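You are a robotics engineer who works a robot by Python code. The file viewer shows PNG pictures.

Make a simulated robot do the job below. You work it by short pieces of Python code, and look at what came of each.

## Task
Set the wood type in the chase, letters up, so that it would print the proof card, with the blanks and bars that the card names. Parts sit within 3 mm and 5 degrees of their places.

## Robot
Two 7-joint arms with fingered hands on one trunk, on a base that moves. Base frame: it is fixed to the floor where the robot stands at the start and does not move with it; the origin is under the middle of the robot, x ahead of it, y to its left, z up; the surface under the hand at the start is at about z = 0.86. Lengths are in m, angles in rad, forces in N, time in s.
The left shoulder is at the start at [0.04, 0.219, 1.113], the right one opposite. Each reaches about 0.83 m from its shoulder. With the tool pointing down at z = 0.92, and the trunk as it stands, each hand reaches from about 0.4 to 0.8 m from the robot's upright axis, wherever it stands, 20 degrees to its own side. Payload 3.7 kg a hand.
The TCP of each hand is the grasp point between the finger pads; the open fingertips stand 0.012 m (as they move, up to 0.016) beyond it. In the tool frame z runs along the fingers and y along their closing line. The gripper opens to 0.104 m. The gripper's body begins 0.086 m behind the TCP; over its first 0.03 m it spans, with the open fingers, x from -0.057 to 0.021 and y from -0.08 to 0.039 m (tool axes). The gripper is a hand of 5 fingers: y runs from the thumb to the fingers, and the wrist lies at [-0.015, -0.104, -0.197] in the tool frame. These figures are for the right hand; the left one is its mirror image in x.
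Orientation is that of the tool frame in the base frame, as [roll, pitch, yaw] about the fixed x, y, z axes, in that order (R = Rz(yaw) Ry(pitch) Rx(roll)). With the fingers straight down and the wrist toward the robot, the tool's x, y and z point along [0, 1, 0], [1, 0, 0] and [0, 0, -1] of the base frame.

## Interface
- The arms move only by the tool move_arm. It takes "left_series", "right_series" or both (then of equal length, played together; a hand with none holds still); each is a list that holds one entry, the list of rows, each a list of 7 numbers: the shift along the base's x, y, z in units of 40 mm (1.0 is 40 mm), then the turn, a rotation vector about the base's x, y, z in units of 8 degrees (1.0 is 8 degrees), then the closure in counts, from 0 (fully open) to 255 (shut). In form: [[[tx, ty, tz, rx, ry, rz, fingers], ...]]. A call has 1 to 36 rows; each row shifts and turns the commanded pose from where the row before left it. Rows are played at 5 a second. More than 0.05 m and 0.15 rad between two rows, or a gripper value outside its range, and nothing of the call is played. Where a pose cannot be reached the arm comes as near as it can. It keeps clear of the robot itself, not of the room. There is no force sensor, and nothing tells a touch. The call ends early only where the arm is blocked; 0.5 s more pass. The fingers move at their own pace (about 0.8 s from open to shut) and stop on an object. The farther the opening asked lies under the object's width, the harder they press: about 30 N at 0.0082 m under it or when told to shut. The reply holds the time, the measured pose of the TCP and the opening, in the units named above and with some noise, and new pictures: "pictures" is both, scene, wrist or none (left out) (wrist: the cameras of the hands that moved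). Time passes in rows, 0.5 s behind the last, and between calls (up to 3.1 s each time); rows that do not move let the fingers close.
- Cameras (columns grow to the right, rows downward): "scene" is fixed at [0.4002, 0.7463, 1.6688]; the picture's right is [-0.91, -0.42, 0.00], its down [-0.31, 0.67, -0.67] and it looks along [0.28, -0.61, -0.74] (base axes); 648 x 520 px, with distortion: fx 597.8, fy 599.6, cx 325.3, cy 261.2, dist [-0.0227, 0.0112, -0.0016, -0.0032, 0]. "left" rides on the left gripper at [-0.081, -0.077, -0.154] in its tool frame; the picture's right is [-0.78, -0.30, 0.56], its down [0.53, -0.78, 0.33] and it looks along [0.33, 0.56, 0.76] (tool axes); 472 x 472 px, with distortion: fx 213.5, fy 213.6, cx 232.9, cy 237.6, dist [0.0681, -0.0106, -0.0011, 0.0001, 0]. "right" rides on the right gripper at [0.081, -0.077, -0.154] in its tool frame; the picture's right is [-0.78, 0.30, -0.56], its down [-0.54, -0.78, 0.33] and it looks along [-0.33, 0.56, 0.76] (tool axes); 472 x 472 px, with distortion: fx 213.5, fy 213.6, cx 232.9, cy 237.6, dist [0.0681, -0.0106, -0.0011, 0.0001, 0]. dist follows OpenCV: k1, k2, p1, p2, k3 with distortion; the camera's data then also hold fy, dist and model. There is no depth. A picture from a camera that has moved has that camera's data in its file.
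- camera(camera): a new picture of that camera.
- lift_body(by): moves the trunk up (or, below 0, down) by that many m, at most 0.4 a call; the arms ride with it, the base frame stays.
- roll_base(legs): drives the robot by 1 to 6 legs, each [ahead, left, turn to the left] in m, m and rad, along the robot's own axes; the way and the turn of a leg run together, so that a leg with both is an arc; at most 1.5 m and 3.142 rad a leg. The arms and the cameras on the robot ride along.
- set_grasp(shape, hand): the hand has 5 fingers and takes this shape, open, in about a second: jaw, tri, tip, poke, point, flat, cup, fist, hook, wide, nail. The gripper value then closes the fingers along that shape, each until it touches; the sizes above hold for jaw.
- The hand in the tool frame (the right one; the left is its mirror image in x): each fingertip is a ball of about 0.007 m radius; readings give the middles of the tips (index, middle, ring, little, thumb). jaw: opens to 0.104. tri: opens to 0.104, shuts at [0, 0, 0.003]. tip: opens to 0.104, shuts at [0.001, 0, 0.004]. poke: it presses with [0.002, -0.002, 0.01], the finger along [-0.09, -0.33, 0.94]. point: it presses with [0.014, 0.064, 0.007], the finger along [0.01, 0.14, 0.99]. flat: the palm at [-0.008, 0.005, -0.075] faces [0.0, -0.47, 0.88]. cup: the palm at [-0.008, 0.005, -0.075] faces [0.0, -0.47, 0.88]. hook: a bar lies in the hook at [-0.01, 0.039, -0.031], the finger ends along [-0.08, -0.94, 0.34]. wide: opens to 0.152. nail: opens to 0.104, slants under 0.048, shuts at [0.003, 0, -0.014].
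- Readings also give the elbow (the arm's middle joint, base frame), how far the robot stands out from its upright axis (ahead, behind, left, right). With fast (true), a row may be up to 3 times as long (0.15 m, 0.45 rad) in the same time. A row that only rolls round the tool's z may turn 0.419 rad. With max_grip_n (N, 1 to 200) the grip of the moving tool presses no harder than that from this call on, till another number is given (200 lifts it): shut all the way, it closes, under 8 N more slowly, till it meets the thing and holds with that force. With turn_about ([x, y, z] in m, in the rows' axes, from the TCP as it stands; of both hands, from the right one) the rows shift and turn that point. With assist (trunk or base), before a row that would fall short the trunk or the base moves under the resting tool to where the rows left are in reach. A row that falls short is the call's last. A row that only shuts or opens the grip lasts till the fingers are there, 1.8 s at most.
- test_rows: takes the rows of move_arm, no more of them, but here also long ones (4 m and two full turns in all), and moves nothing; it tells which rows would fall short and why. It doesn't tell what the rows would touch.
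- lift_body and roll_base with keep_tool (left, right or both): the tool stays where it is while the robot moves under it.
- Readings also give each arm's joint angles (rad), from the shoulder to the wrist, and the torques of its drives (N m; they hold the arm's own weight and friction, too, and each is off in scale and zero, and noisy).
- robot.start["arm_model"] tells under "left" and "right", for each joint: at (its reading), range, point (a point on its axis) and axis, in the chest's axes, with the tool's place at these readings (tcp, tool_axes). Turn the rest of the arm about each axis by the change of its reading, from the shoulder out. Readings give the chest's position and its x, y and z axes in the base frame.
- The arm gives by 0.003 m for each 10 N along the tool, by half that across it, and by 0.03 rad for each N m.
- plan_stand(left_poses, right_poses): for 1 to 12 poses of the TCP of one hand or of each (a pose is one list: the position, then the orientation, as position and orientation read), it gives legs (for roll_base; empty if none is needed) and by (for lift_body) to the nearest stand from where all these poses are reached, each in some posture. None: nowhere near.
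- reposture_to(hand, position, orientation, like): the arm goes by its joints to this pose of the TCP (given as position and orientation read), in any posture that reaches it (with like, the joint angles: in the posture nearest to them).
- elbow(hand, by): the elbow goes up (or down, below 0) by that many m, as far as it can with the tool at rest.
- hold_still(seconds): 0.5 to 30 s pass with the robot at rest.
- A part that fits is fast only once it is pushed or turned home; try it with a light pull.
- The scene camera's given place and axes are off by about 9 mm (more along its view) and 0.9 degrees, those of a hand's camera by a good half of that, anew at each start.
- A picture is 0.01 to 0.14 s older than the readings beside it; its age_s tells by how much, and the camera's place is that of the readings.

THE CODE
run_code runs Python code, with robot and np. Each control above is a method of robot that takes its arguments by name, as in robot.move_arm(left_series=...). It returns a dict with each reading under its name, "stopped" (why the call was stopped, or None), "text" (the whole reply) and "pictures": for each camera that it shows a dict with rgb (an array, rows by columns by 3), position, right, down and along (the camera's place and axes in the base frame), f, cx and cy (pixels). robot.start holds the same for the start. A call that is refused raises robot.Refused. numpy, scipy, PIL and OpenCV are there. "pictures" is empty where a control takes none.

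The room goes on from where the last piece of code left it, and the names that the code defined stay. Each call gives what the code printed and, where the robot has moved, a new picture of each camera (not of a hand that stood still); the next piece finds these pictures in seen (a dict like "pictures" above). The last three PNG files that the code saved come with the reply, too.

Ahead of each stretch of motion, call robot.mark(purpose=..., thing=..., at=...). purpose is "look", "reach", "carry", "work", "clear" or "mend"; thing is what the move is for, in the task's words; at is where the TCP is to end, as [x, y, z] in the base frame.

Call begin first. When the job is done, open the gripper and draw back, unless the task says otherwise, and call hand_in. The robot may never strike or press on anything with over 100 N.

Request:
begin()

```text
The code runs in /workdir/runs/start0.
t: 0.0
left_position: [0.5207, 0.2423, 1.1062]
left_orientation: [3.141, 0.001, 1.571]
left_gripper_width: 0.1037
left_shape: jaw
left_fingertips: [[-0.006, 0.0588, 0.003], [0.0107, 0.0589, 0.0046], [0.0285, 0.0606, -0.0004], [0.0423, 0.0569, -0.0194], [-0.0002, -0.0588, 0.0017]]
left_joint angles: [1.431, 0.74, -0.712, 1.756, 1.051, -1.89, 0.682]
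left_joint torques: [12.31, -0.35, 6.73, -0.42, -0.61, 0.68, -0.01]
left_elbow: [0.2818, 0.4243, 1.0946]
right_position: [0.4559, -0.1714, 1.134]
right_orientation: [3.141, -0.001, 1.571]
right_gripper_width: 0.1035
right_shape: jaw
right_fingertips: [[0.0059, 0.0577, 0.0027], [-0.011, 0.0585, 0.0048], [-0.0286, 0.059, -0.0007], [-0.0429, 0.0566, -0.0192], [-0.0004, -0.0589, 0.002]]
right_joint angles: [1.649, 0.684, -0.899, 1.934, -1.899, 1.972, -2.108]
right_joint torques: [14.07, 0.7, 7.14, -3.35, -0.67, -0.52, 0.08]
right_elbow: [0.2938, -0.4066, 1.1477]
trunk travel left (down, up): [-0.35, 0.121]
robot x, y, heading: [0.0005, 0.003, 0.005]
stands out: [0.596, 0.375, 0.501, 0.486]
chest position: [0.0001, -0.0021, 1.1187]
chest axes: [[1.0, -0.0001, 0.0004], [0.0001, 1.0, 0.0019], [-0.0004, -0.0019, 1.0]]
at 0 s; pictures: scene, right, left
```

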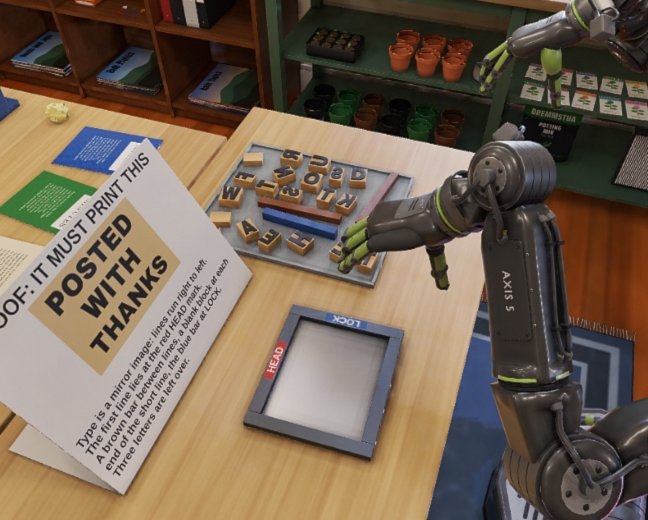

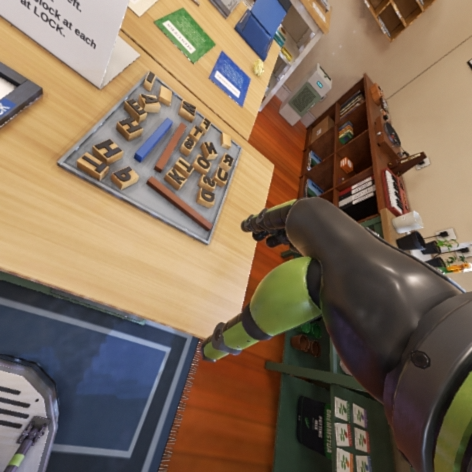

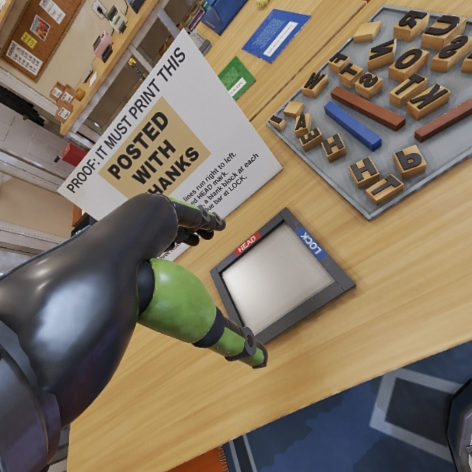

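```python
import cv2, os, pickle
from PIL import Image
print(os.getcwd())
print(robot.start.keys())
for k,v in robot.start['pictures'].items():
    print(k,{a:(b if a!='rgb' else b.shape) for a,b in v.items()})
print(robot.start['arm_model'])
def save(img,name,s=1,box=None):
    if box is not None:
        img=img[box[1]:box[3],box[0]:box[2]]
    if s!=1: img=cv2.resize(img,None,fx=s,fy=s,interpolation=cv2.INTER_CUBIC)
    Image.fromarray(img).save(name)
P0=robot.start['pictures']
save(P0['scene']['rgb'],'a.png',5,(190,130,430,300))
save(P0['scene']['rgb'],'b.png',3,(0,130,280,510))
save(P0['left']['rgb'],'c.png',5,(260,0,472,230))
```

```text
/workdir/runs/start0
dict_keys(['stopped', 'text', 't', 'left_position', 'left_orientation', 'left_gripper_width', 'left_shape', 'left_fingertips', 'left_joint angles', 'left_joint torques', 'left_elbow', 'right_position', 'right_orientation', 'right_gripper_width', 'right_shape', 'right_fingertips', 'right_joint angles', 'right_joint torques', 'right_elbow', 'trunk travel left (down, up)', 'robot x, y, heading', 'stands out', 'chest position', 'chest axes', 'pictures', 'arm_model'])
scene {'position': array([0.4002, 0.7463, 1.6688]), 'right': array([-0.9071, -0.4208,  0.    ]), 'down': array([-0.3116,  0.6716, -0.6722]), 'along': array([ 0.2829, -0.6098, -0.7403]), 'f': 597.8, 'cx': 325.3, 'cy': 261.2, 'fy': 599.6, 'dist': array([-0.0227,  0.0112, -0.0016, -0.0032,  0.    ]), 'model': 'radial', 'age_s': 0.05, 'rgb': (520, 648, 3)}
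right {'position': array([ 0.3797, -0.0896,  1.2863]), 'right': array([ 0.2955, -0.7764,  0.5566]), 'down': array([-0.7767, -0.5345, -0.3332]), 'along': array([ 0.5563, -0.3338, -0.761 ]), 'f': 213.5, 'cx': 232.9, 'cy': 237.6, 'fy': 213.6, 'dist': array([ 0.0681, -0.0106, -0.0011,  0.0001,  0.    ]), 'model': 'radial', 'age_s': 0.049, 'rgb': (472, 472, 3)}
left {'position': array([0.4434, 0.1627, 1.2593]), 'right': array([-0.2966, -0.7751, -0.558 ]), 'down': array([-0.7771,  0.5355, -0.3308]), 'along': array([ 0.5551,  0.3355, -0.761 ]), 'f': 213.5, 'cx': 232.9, 'cy': 237.6, 'fy': 213.6, 'dist': array([ 0.0681, -0.0106, -0.0011,  0.0001,  0.    ]), 'model': 'radial', 'age_s': 0.026, 'rgb': (472, 472, 3)}
{'left': {'at': [1.43047, 0.74054, -0.71244, 1.75545, 1.05034, -1.89054, 0.68225], 'range': [[-1.15192, 2.96706], [-0.40143, 2.56563], [-2.56563, 2.56563], [0.03491, 2.51327], [-2.86234, 2.86234], [-2.00713, 2.00713], [-3.00197, 3.00197]], 'point': [[0.0404, 0.1527, -0.0054], [0.0404, 0.2213, -0.0056], [0.11, 0.2854, -0.0155], [0.2831, 0.4256, -0.0251], [0.3369, 0.3811, 0.0406], [0.4164, 0.2623, 0.1791], [0.4495, 0.2622, 0.1352]], 'axis': [[0.0, -1.0, 0.0019], [0.1403, 0.0019, 0.9901], [-0.7308, -0.6745, 0.1048], [0.4138, -0.5599, -0.7178], [-0.3995, 0.5968, -0.6958], [-0.5039, -0.777, -0.3772], [-0.6014, 0.0022, 0.7989]], 'slides': [False, False, False, False, False, False, False], 'tcp': [0.5207, 0.2468, -0.0181], 'tool_axes': [[0.0002, 1.0, -0.0026], [1.0, -0.0002, -0.0005], [-0.0005, -0.0026, -1.0]]}, 'right': {'at': [1.64986, 0.68487, -0.89919, 1.93435, -1.89874, 1.97205, -2.10766], 'range': [[-1.15192, 2.96706], [-0.40143, 2.56563], [-2.56563, 2.56563], [0.03491, 2.51327], [-2.86234, 2.86234], [-2.00713, 2.00713], [-3.00197, 3.00197]], 'point': [[0.0404, -0.1485, -0.0049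], [0.0404, -0.217, -0.0047], [0.1139, -0.2772, 0.0012], [0.2942, -0.4055, 0.0281], [0.325, -0.3387, 0.0895], [0.3531, -0.1809, 0.2076], [0.3862, -0.181, 0.1637]], 'axis': [[0.0, -1.0, 0.0019], [0.0787, -0.0019, -0.9969], [0.7721, -0.6324, 0.0621], [-0.454, -0.4805, 0.7503], [0.141, 0.7928, 0.593], [-0.6867, 0.5098, -0.5182], [0.6014, -0.0019, -0.7989]], 'slides': [False, False, False, False, False, False, False], 'tcp': [0.4574, -0.1664, 0.0103], 'tool_axes': [[-0.0004, 1.0, -0.0027], [1.0, 0.0004, -0.0005], [-0.0005, -0.0027, -1.0]]}}
at 0 s; pictures: a.png, b.png, c.png
```

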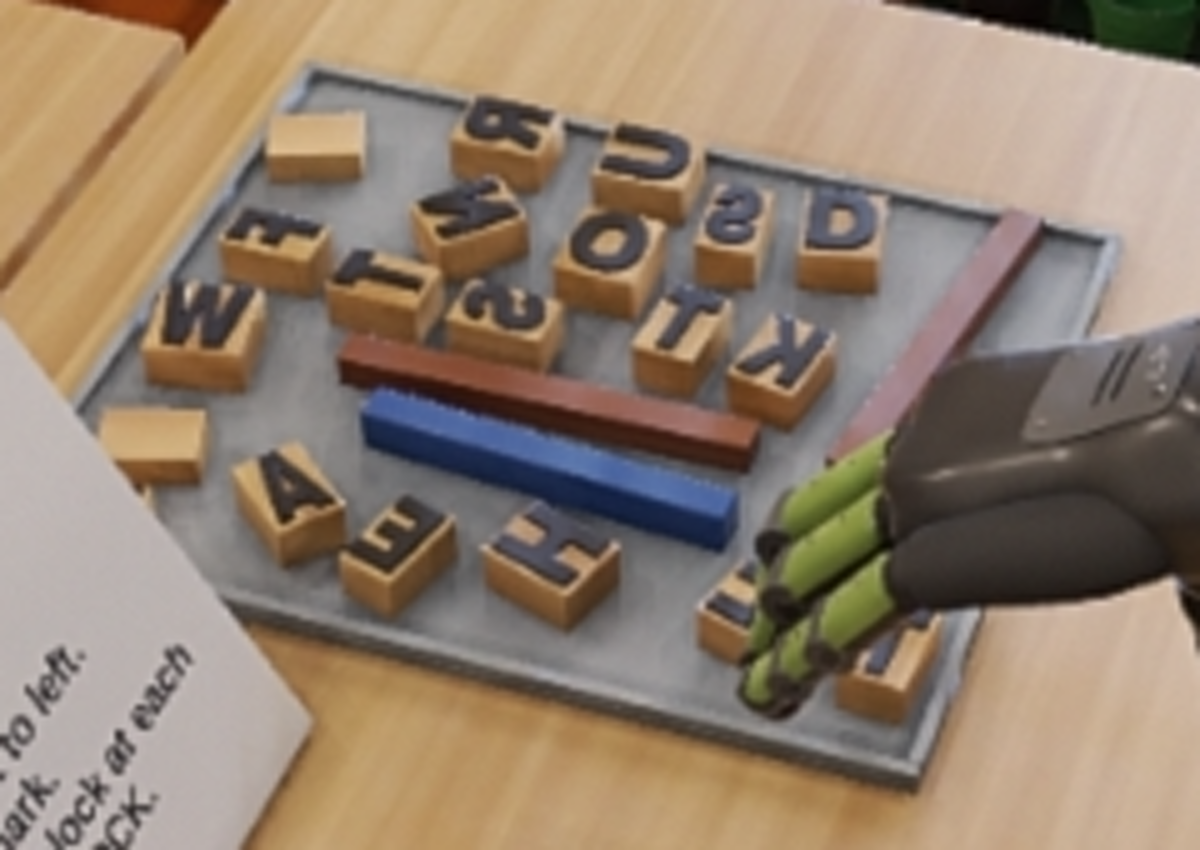

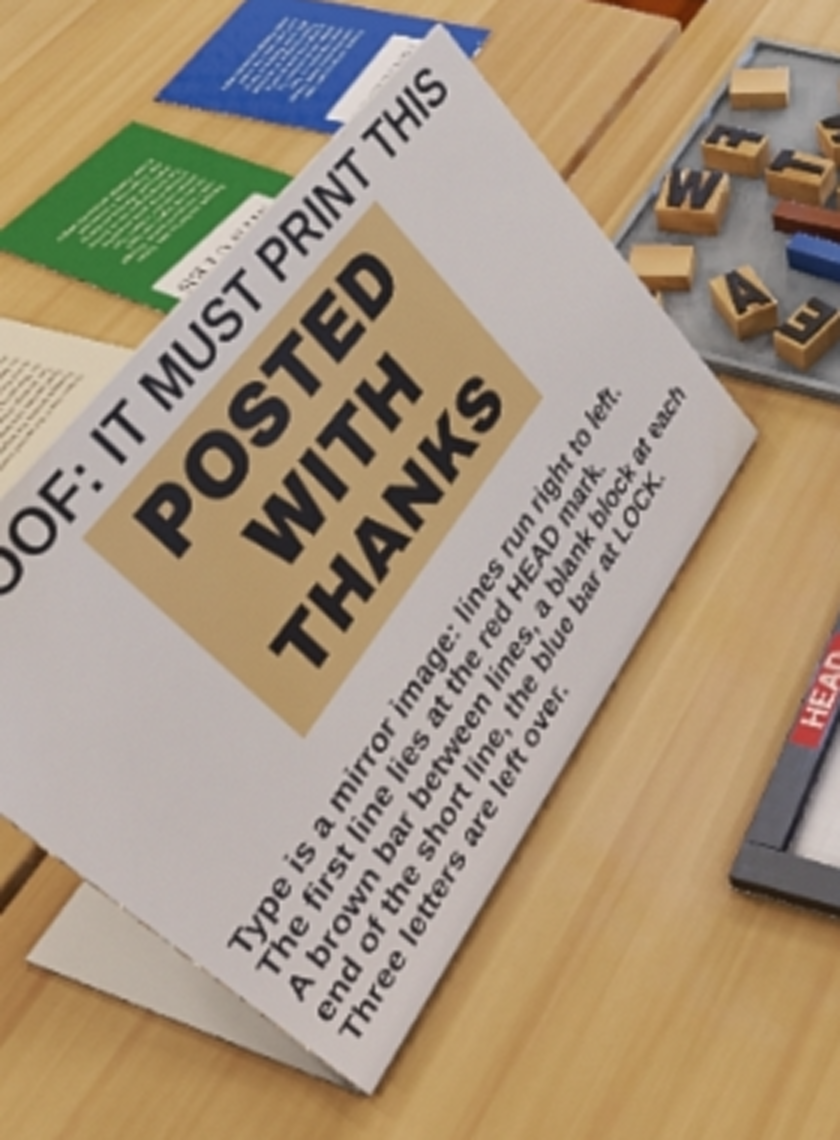

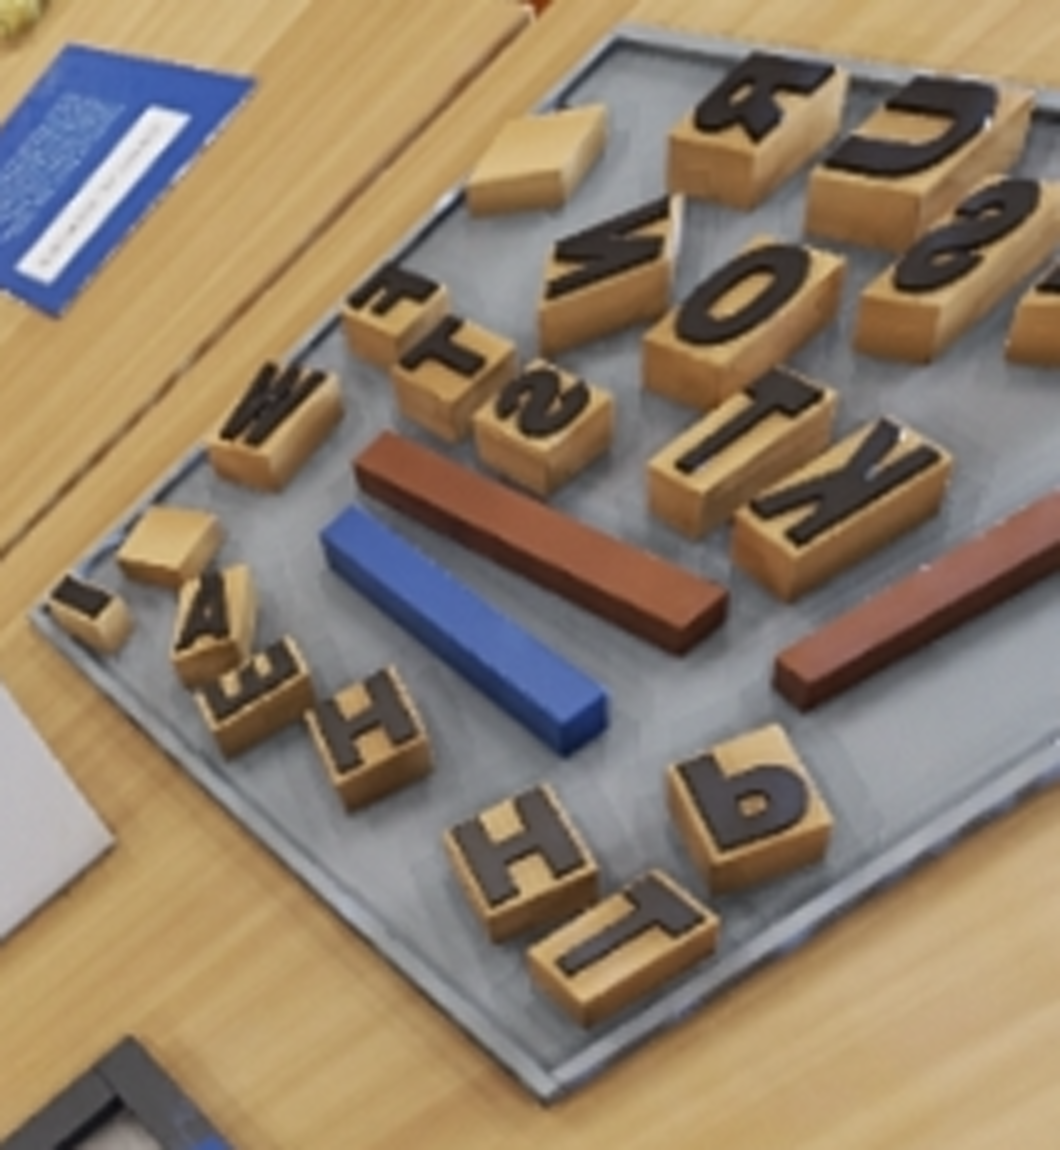

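```python
from scipy.spatial.transform import Rotation as Rot
def camK(c): return np.array([[c['f'],0,c['cx']],[0,c['fy'],c['cy']],[0,0,1.]])
def camR(c):
    R=np.array([c['right'],c['down'],c['along']],float)
    u,s,vt=np.linalg.svd(R); return u@vt
def proj(c,P):
    P=np.asarray(P,float); sh=P.shape[:-1]
    q=(P.reshape(-1,3)-c['position'])@camR(c).T
    x=q[:,0]/q[:,2]; y=q[:,1]/q[:,2]; k1,k2,p1,p2,k3=c['dist']
    r2=x*x+y*y; d=1+k1*r2+k2*r2*r2+k3*r2**3
    xd=x*d+2*p1*x*y+p2*(r2+2*x*x); yd=y*d+p1*(r2+2*y*y)+2*p2*x*y
    u=c['f']*xd+c['cx']; v=c['fy']*yd+c['cy']
    bad=(q[:,2]<=0.005)|(r2>3.5)
    u[bad]=-1e4; v[bad]=-1e4
    return np.stack([u,v],-1).reshape(*sh,2)
def ray(c,uv):
    uv=np.asarray(uv,float).reshape(-1,1,2)
    n=cv2.undistortPointsIter(uv,camK(c),np.asarray(c['dist'],float),None,None,(cv2.TERM_CRITERIA_COUNT|cv2.TERM_CRITERIA_EPS,50,1e-9)).reshape(-1,2)
    d=np.c_[n,np.ones(len(n))]@camR(c)
    return d/np.linalg.norm(d,axis=1,keepdims=True)
def unproj(c,uv,z):
    d=ray(c,uv); t=(z-c['position'][2])/d[:,2]
    return c['position']+d*t[:,None]
def ortho(c,x0,x1,y0,y1,z,res=0.0004,grid=0.02,img=None):
    # picture up = +x, picture left = +y
    H=int(round((x1-x0)/res)); W=int(round((y1-y0)/res))
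    X=x1-(np.arange(H)+.5)*res; Y=y1-(np.arange(W)+.5)*res
    XX,YY=np.meshgrid(X,Y,indexing='ij')
    uv=proj(c,np.stack([XX,YY,np.full_like(XX,z)],-1)).astype(np.float32)
    o=cv2.remap(c['rgb'] if img is None else img,uv[...,0],uv[...,1],cv2.INTER_CUBIC)
    o=np.clip(o,0,255).astype(np.uint8).copy()
    if grid:
        for x in np.arange(np.ceil(x0/grid)*grid,x1,grid):
            r=int((x1-x)/res); cv2.putText(o,'%.0f'%(x*1000),(0,r+4),0,0.4,(255,255,0),1)
            for y in np.arange(np.ceil(y0/grid)*grid,y1,grid):
                cc=int((y1-y)/res); cv2.drawMarker(o,(cc,r),(0,255,255),cv2.MARKER_CROSS,5,1)
        for y in np.arange(np.ceil(y0/grid)*grid,y1,grid):
            cc=int((y1-y)/res); cv2.putText(o,'%.0f'%(y*1000),(cc-12,12),0,0.4,(255,255,0),1)
    return o
def snap(name,n=4):
    cs=[]
    for i in range(n):
        r=robot.camera(camera=name); cs.append(r['pictures'][name])
    c=dict(cs[-1]); c['rgb']=np.round(np.mean([k['rgb'].astype(float) for k in cs],0)).astype(np.uint8)
    for k in ['position','right','down','along']: c[k]=np.mean([q[k] for q in cs],0)
    c['sd']=np.std([q['position'] for q in cs],0)
    return c,r
S0,r=snap('scene',6); print(r.keys(), r['text'][:300])
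L0,r=snap('left',6); R0,r=snap('right',6)
print(L0['position'],L0['sd'],R0['position'],R0['sd'])
for nm,c in [('a',S0),('b',L0),('c',R0)]:
    save(ortho(c,0.40,0.86,-0.22,0.36,0.86,0.0005),nm+'.png')
```

```text
dict_keys(['stopped', 'text', 'taken', 'pictures']) taken
[0.4434 0.1627 1.2593] [0.00000000e+00 2.77555756e-17 2.22044605e-16] [ 0.3797 -0.0896  1.2863] [0. 0. 0.]
at 0 s; pictures: a.png, b.png, c.png
```

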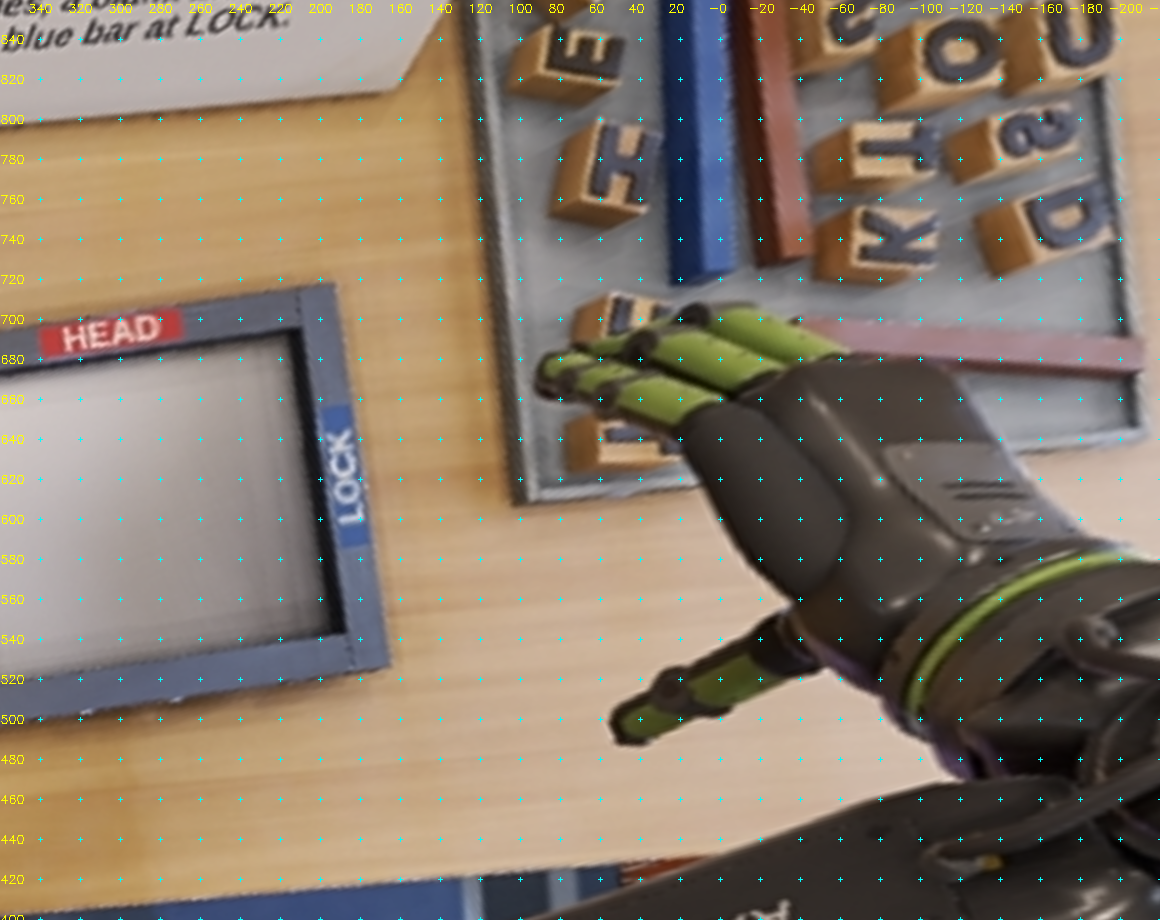

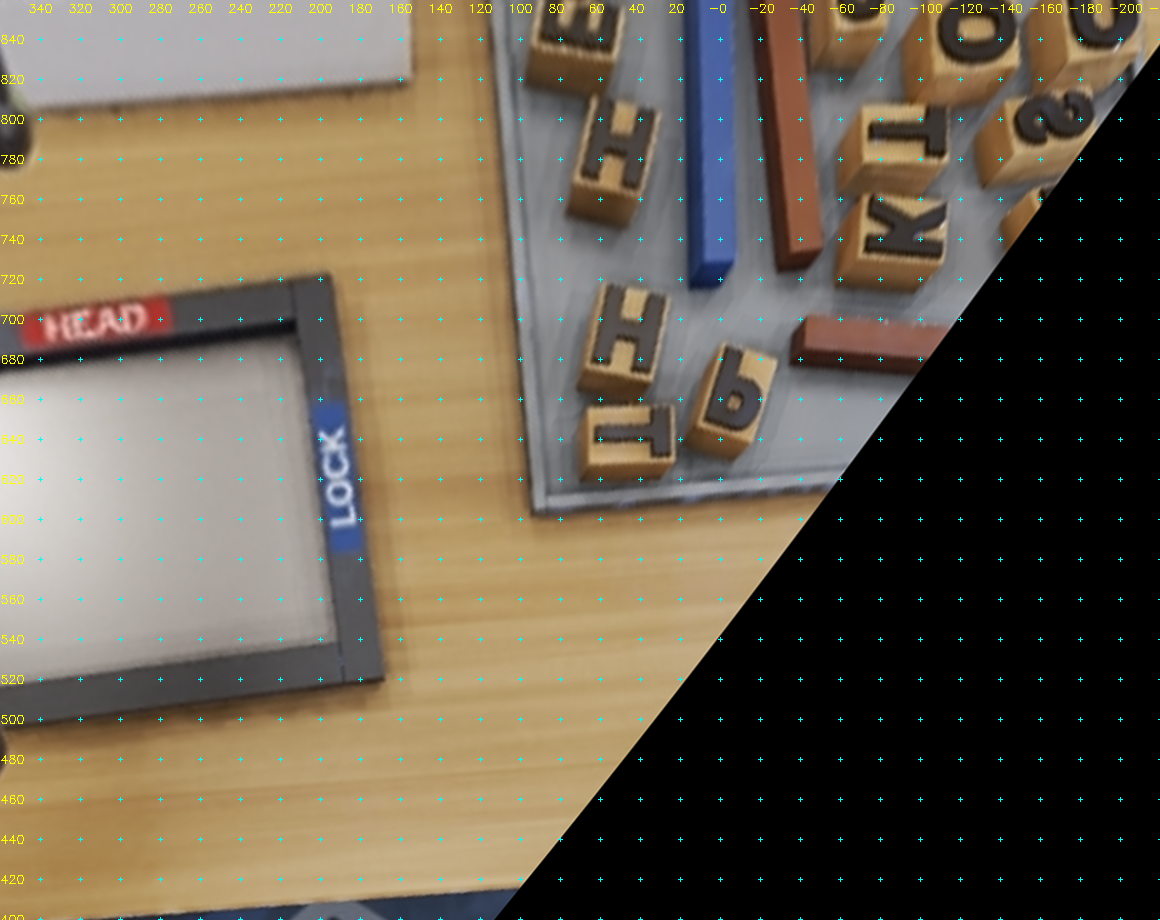

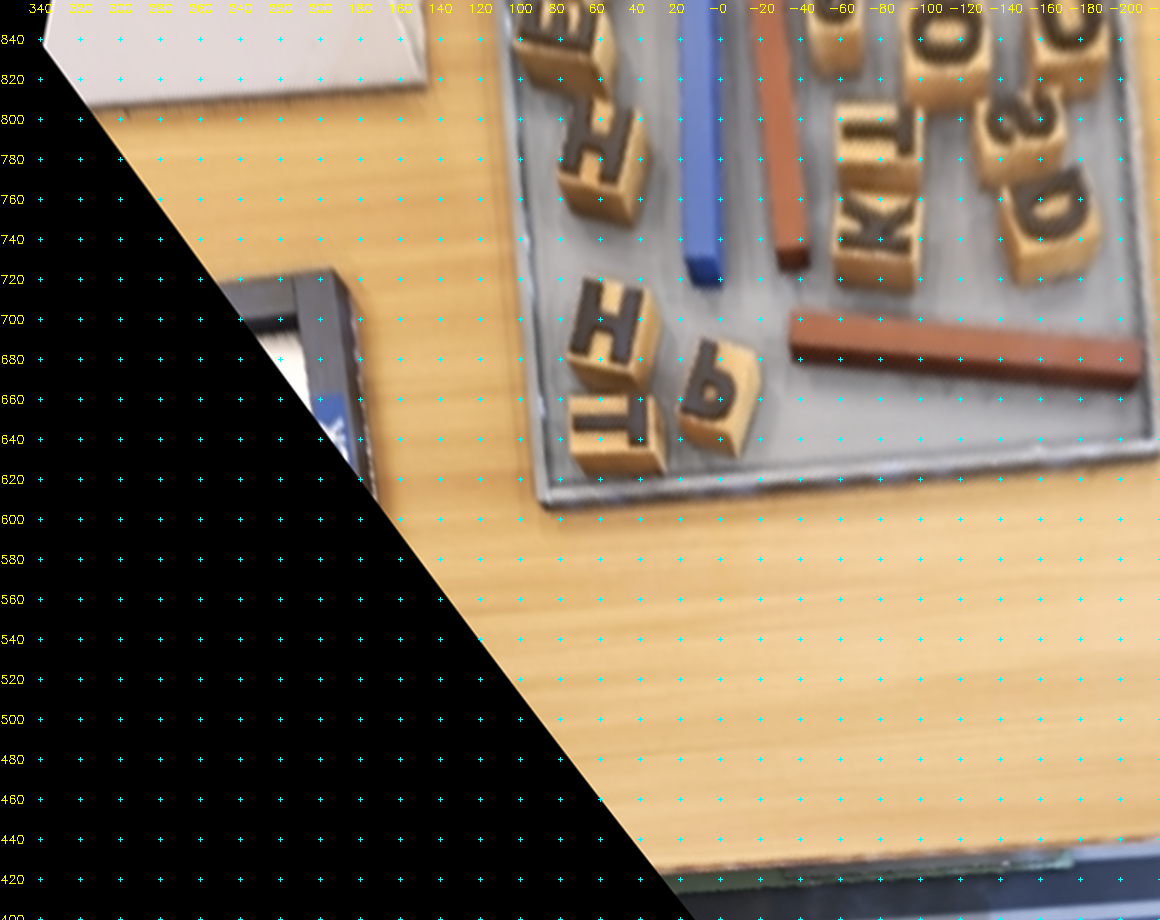

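```python
for nm,c in [('a',S0),('b',L0),('c',R0)]:
    save(ortho(c,0.46,1.02,-0.24,0.42,0.885,0.00055),nm+'.png')
```

```text
at 0 s; pictures: a.png, b.png, c.png
```

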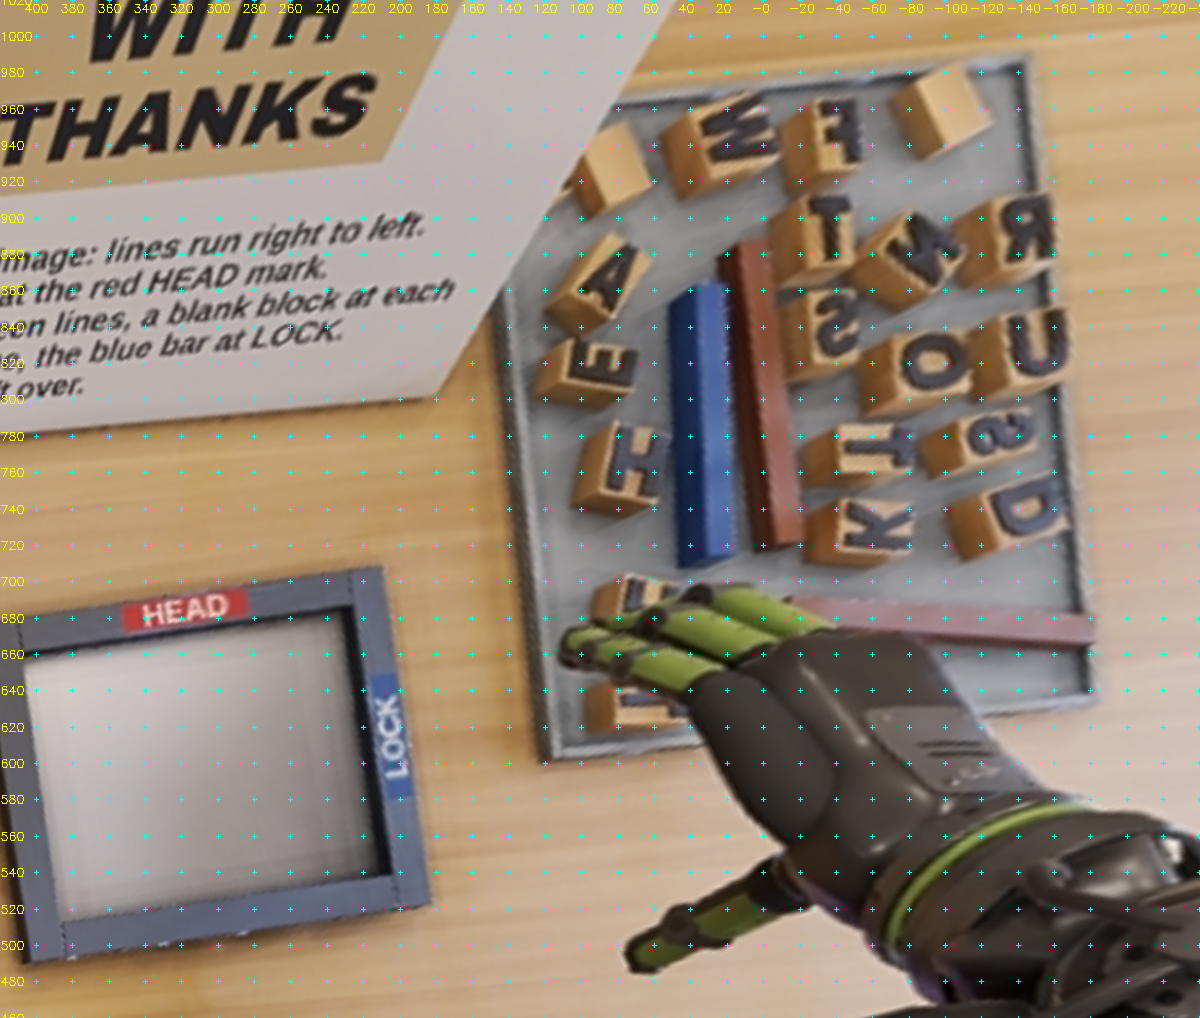

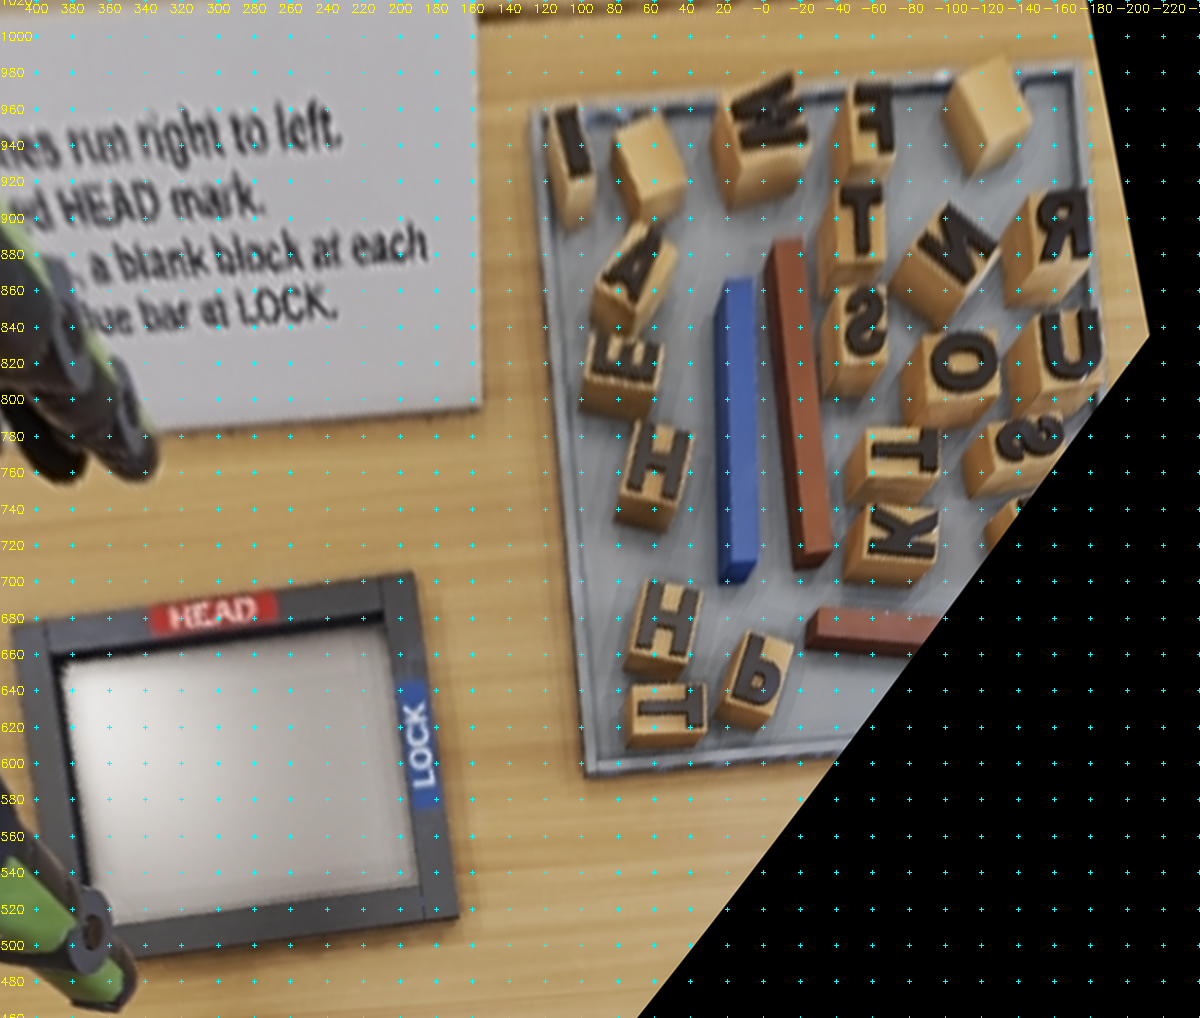

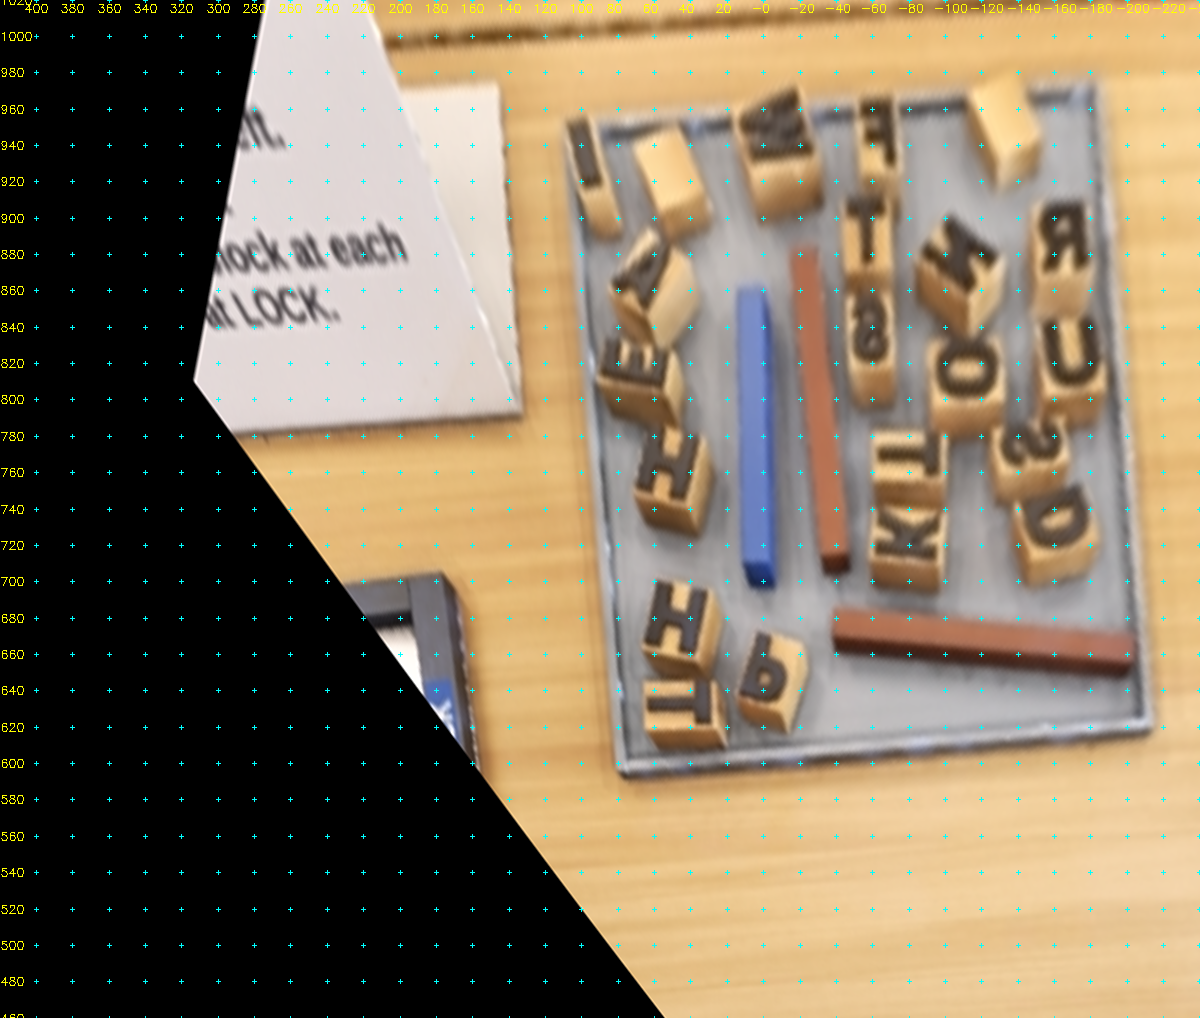

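```python
def zoom(c,box,s,name,step=10):
    img=c['rgb'][box[1]:box[3],box[0]:box[2]]
    o=cv2.resize(img,None,fx=s,fy=s,interpolation=cv2.INTER_CUBIC).copy()
    if step:
        for u in range(-(-box[0]//step)*step,box[2],step):
            x=int((u-box[0]+.5)*s); cv2.line(o,(x,0),(x,6),(255,255,0),1); cv2.putText(o,str(u),(x-12,18),0,0.38,(255,255,0),1)
        for v in range(-(-box[1]//step)*step,box[3],step):
            y=int((v-box[1]+.5)*s); cv2.line(o,(0,y),(6,y),(255,255,0),1); cv2.putText(o,str(v),(8,y+4),0,0.38,(255,255,0),1)
    if name: Image.fromarray(o).save(name)
    return o
zoom(S0,(235,295,415,470),6,'a.png')
zoom(L0,(200,200,365,350),7,'b.png')
save(ortho(R0,-0.3,0.9,-0.6,0.6,0.25,0.0012,grid=0.1),'c.png')
```

```text
at 0 s; pictures: a.png, b.png, c.png
```

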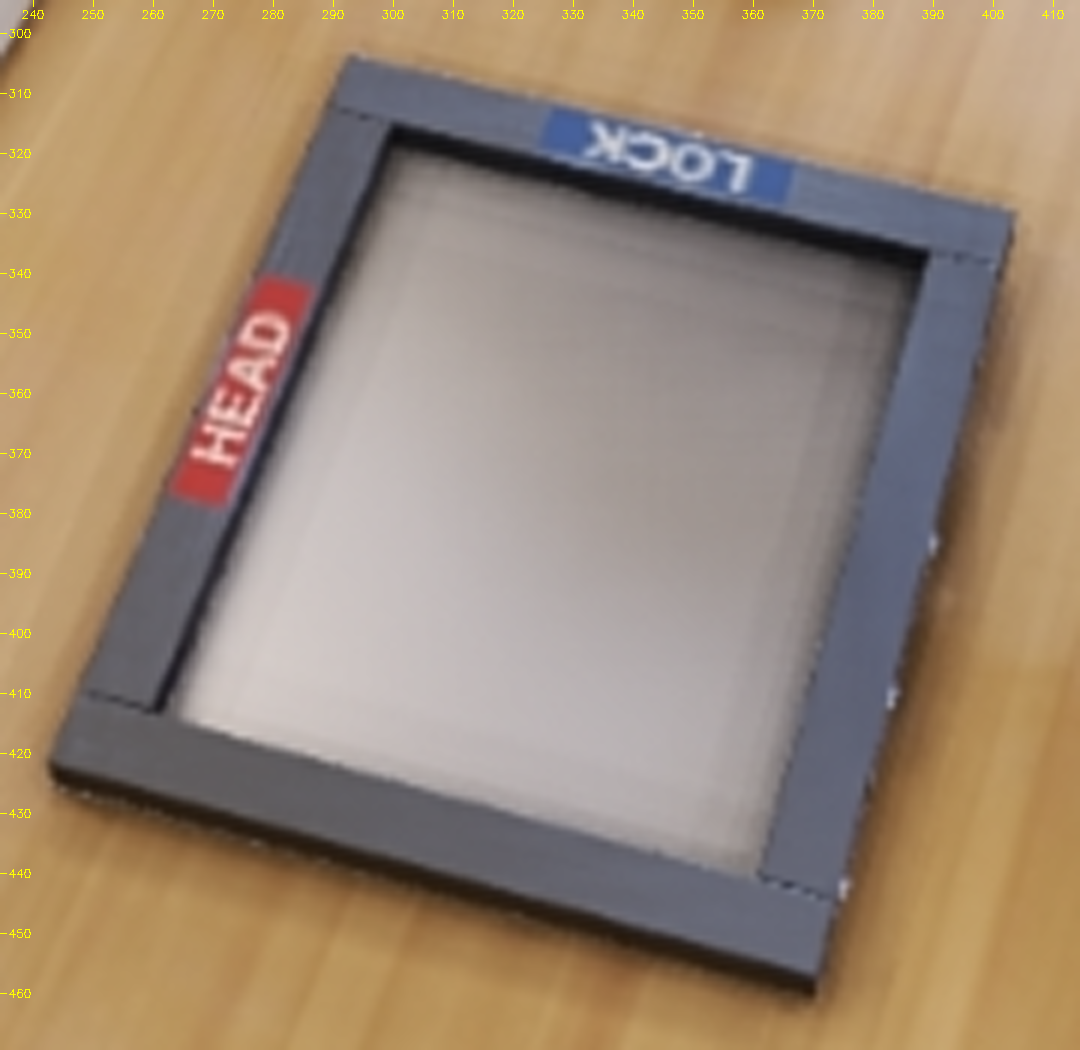

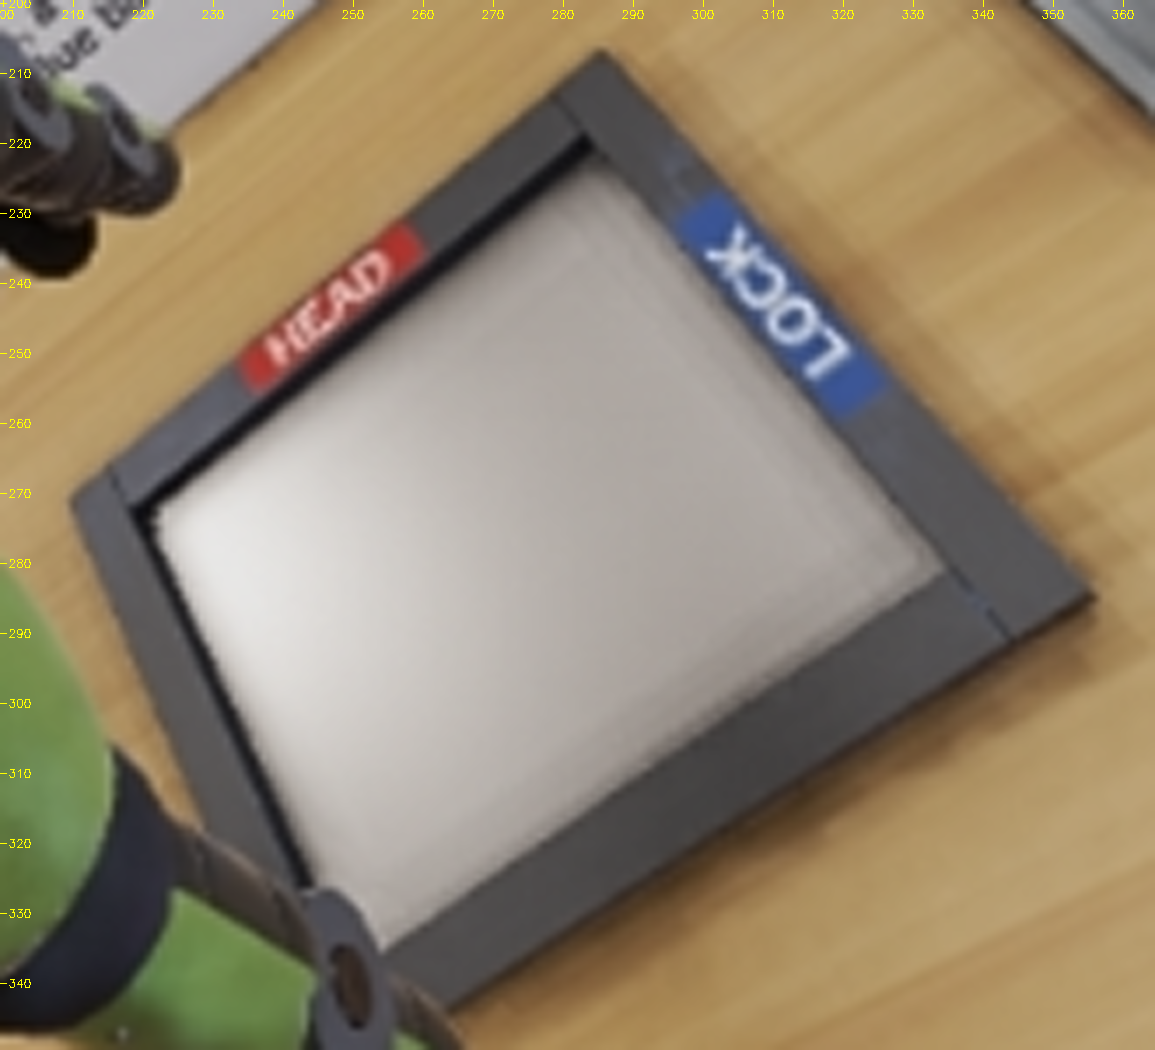

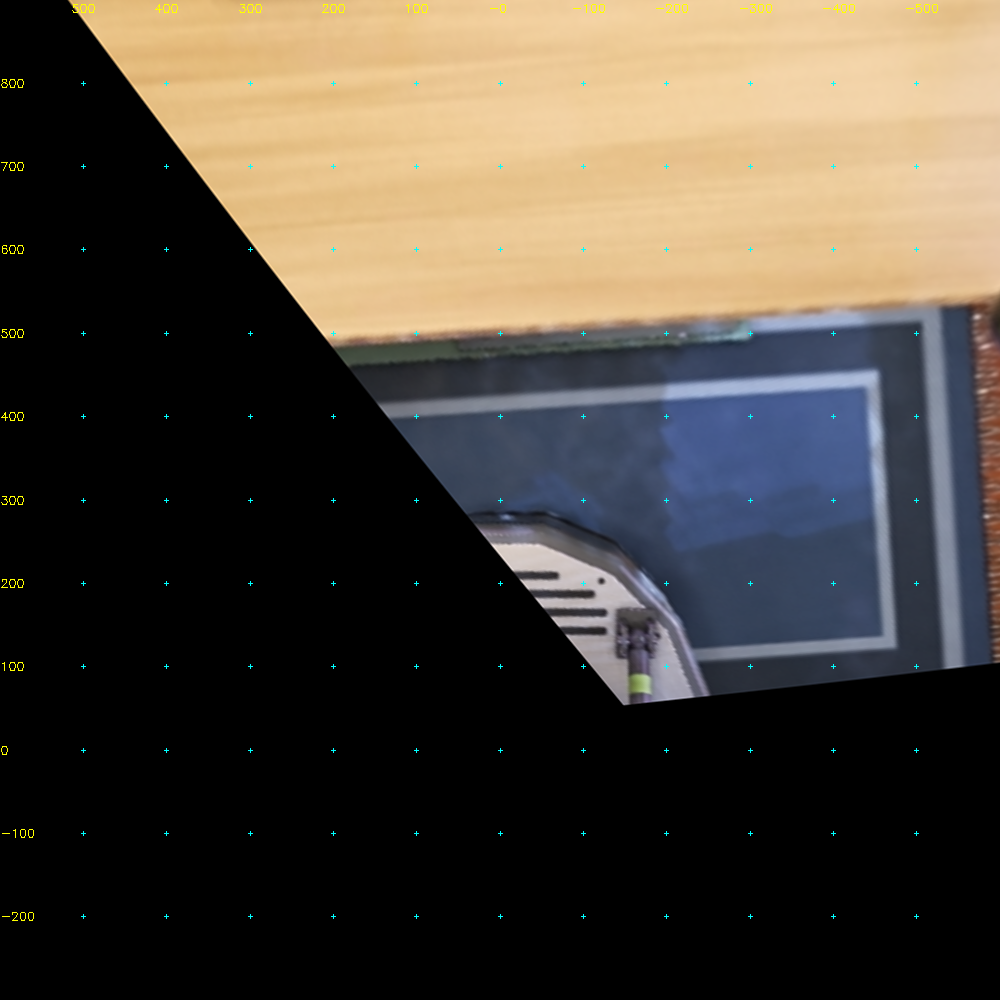

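```python
zoom(L0,(260,0,472,230),6,'a.png')
zoom(R0,(50,60,250,250),6,'b.png')
zoom(S0,(195,135,420,295),6,'c.png')
import glob
print([f for f in glob.glob('/usr/share/fonts/**/*.ttf',recursive=True)][:20])
import scipy; print(scipy.__version__,cv2.__version__, os.cpu_count())
```

```text
[]
1.16.1 4.12.0 2
at 0 s; pictures: a.png, b.png, c.png
```

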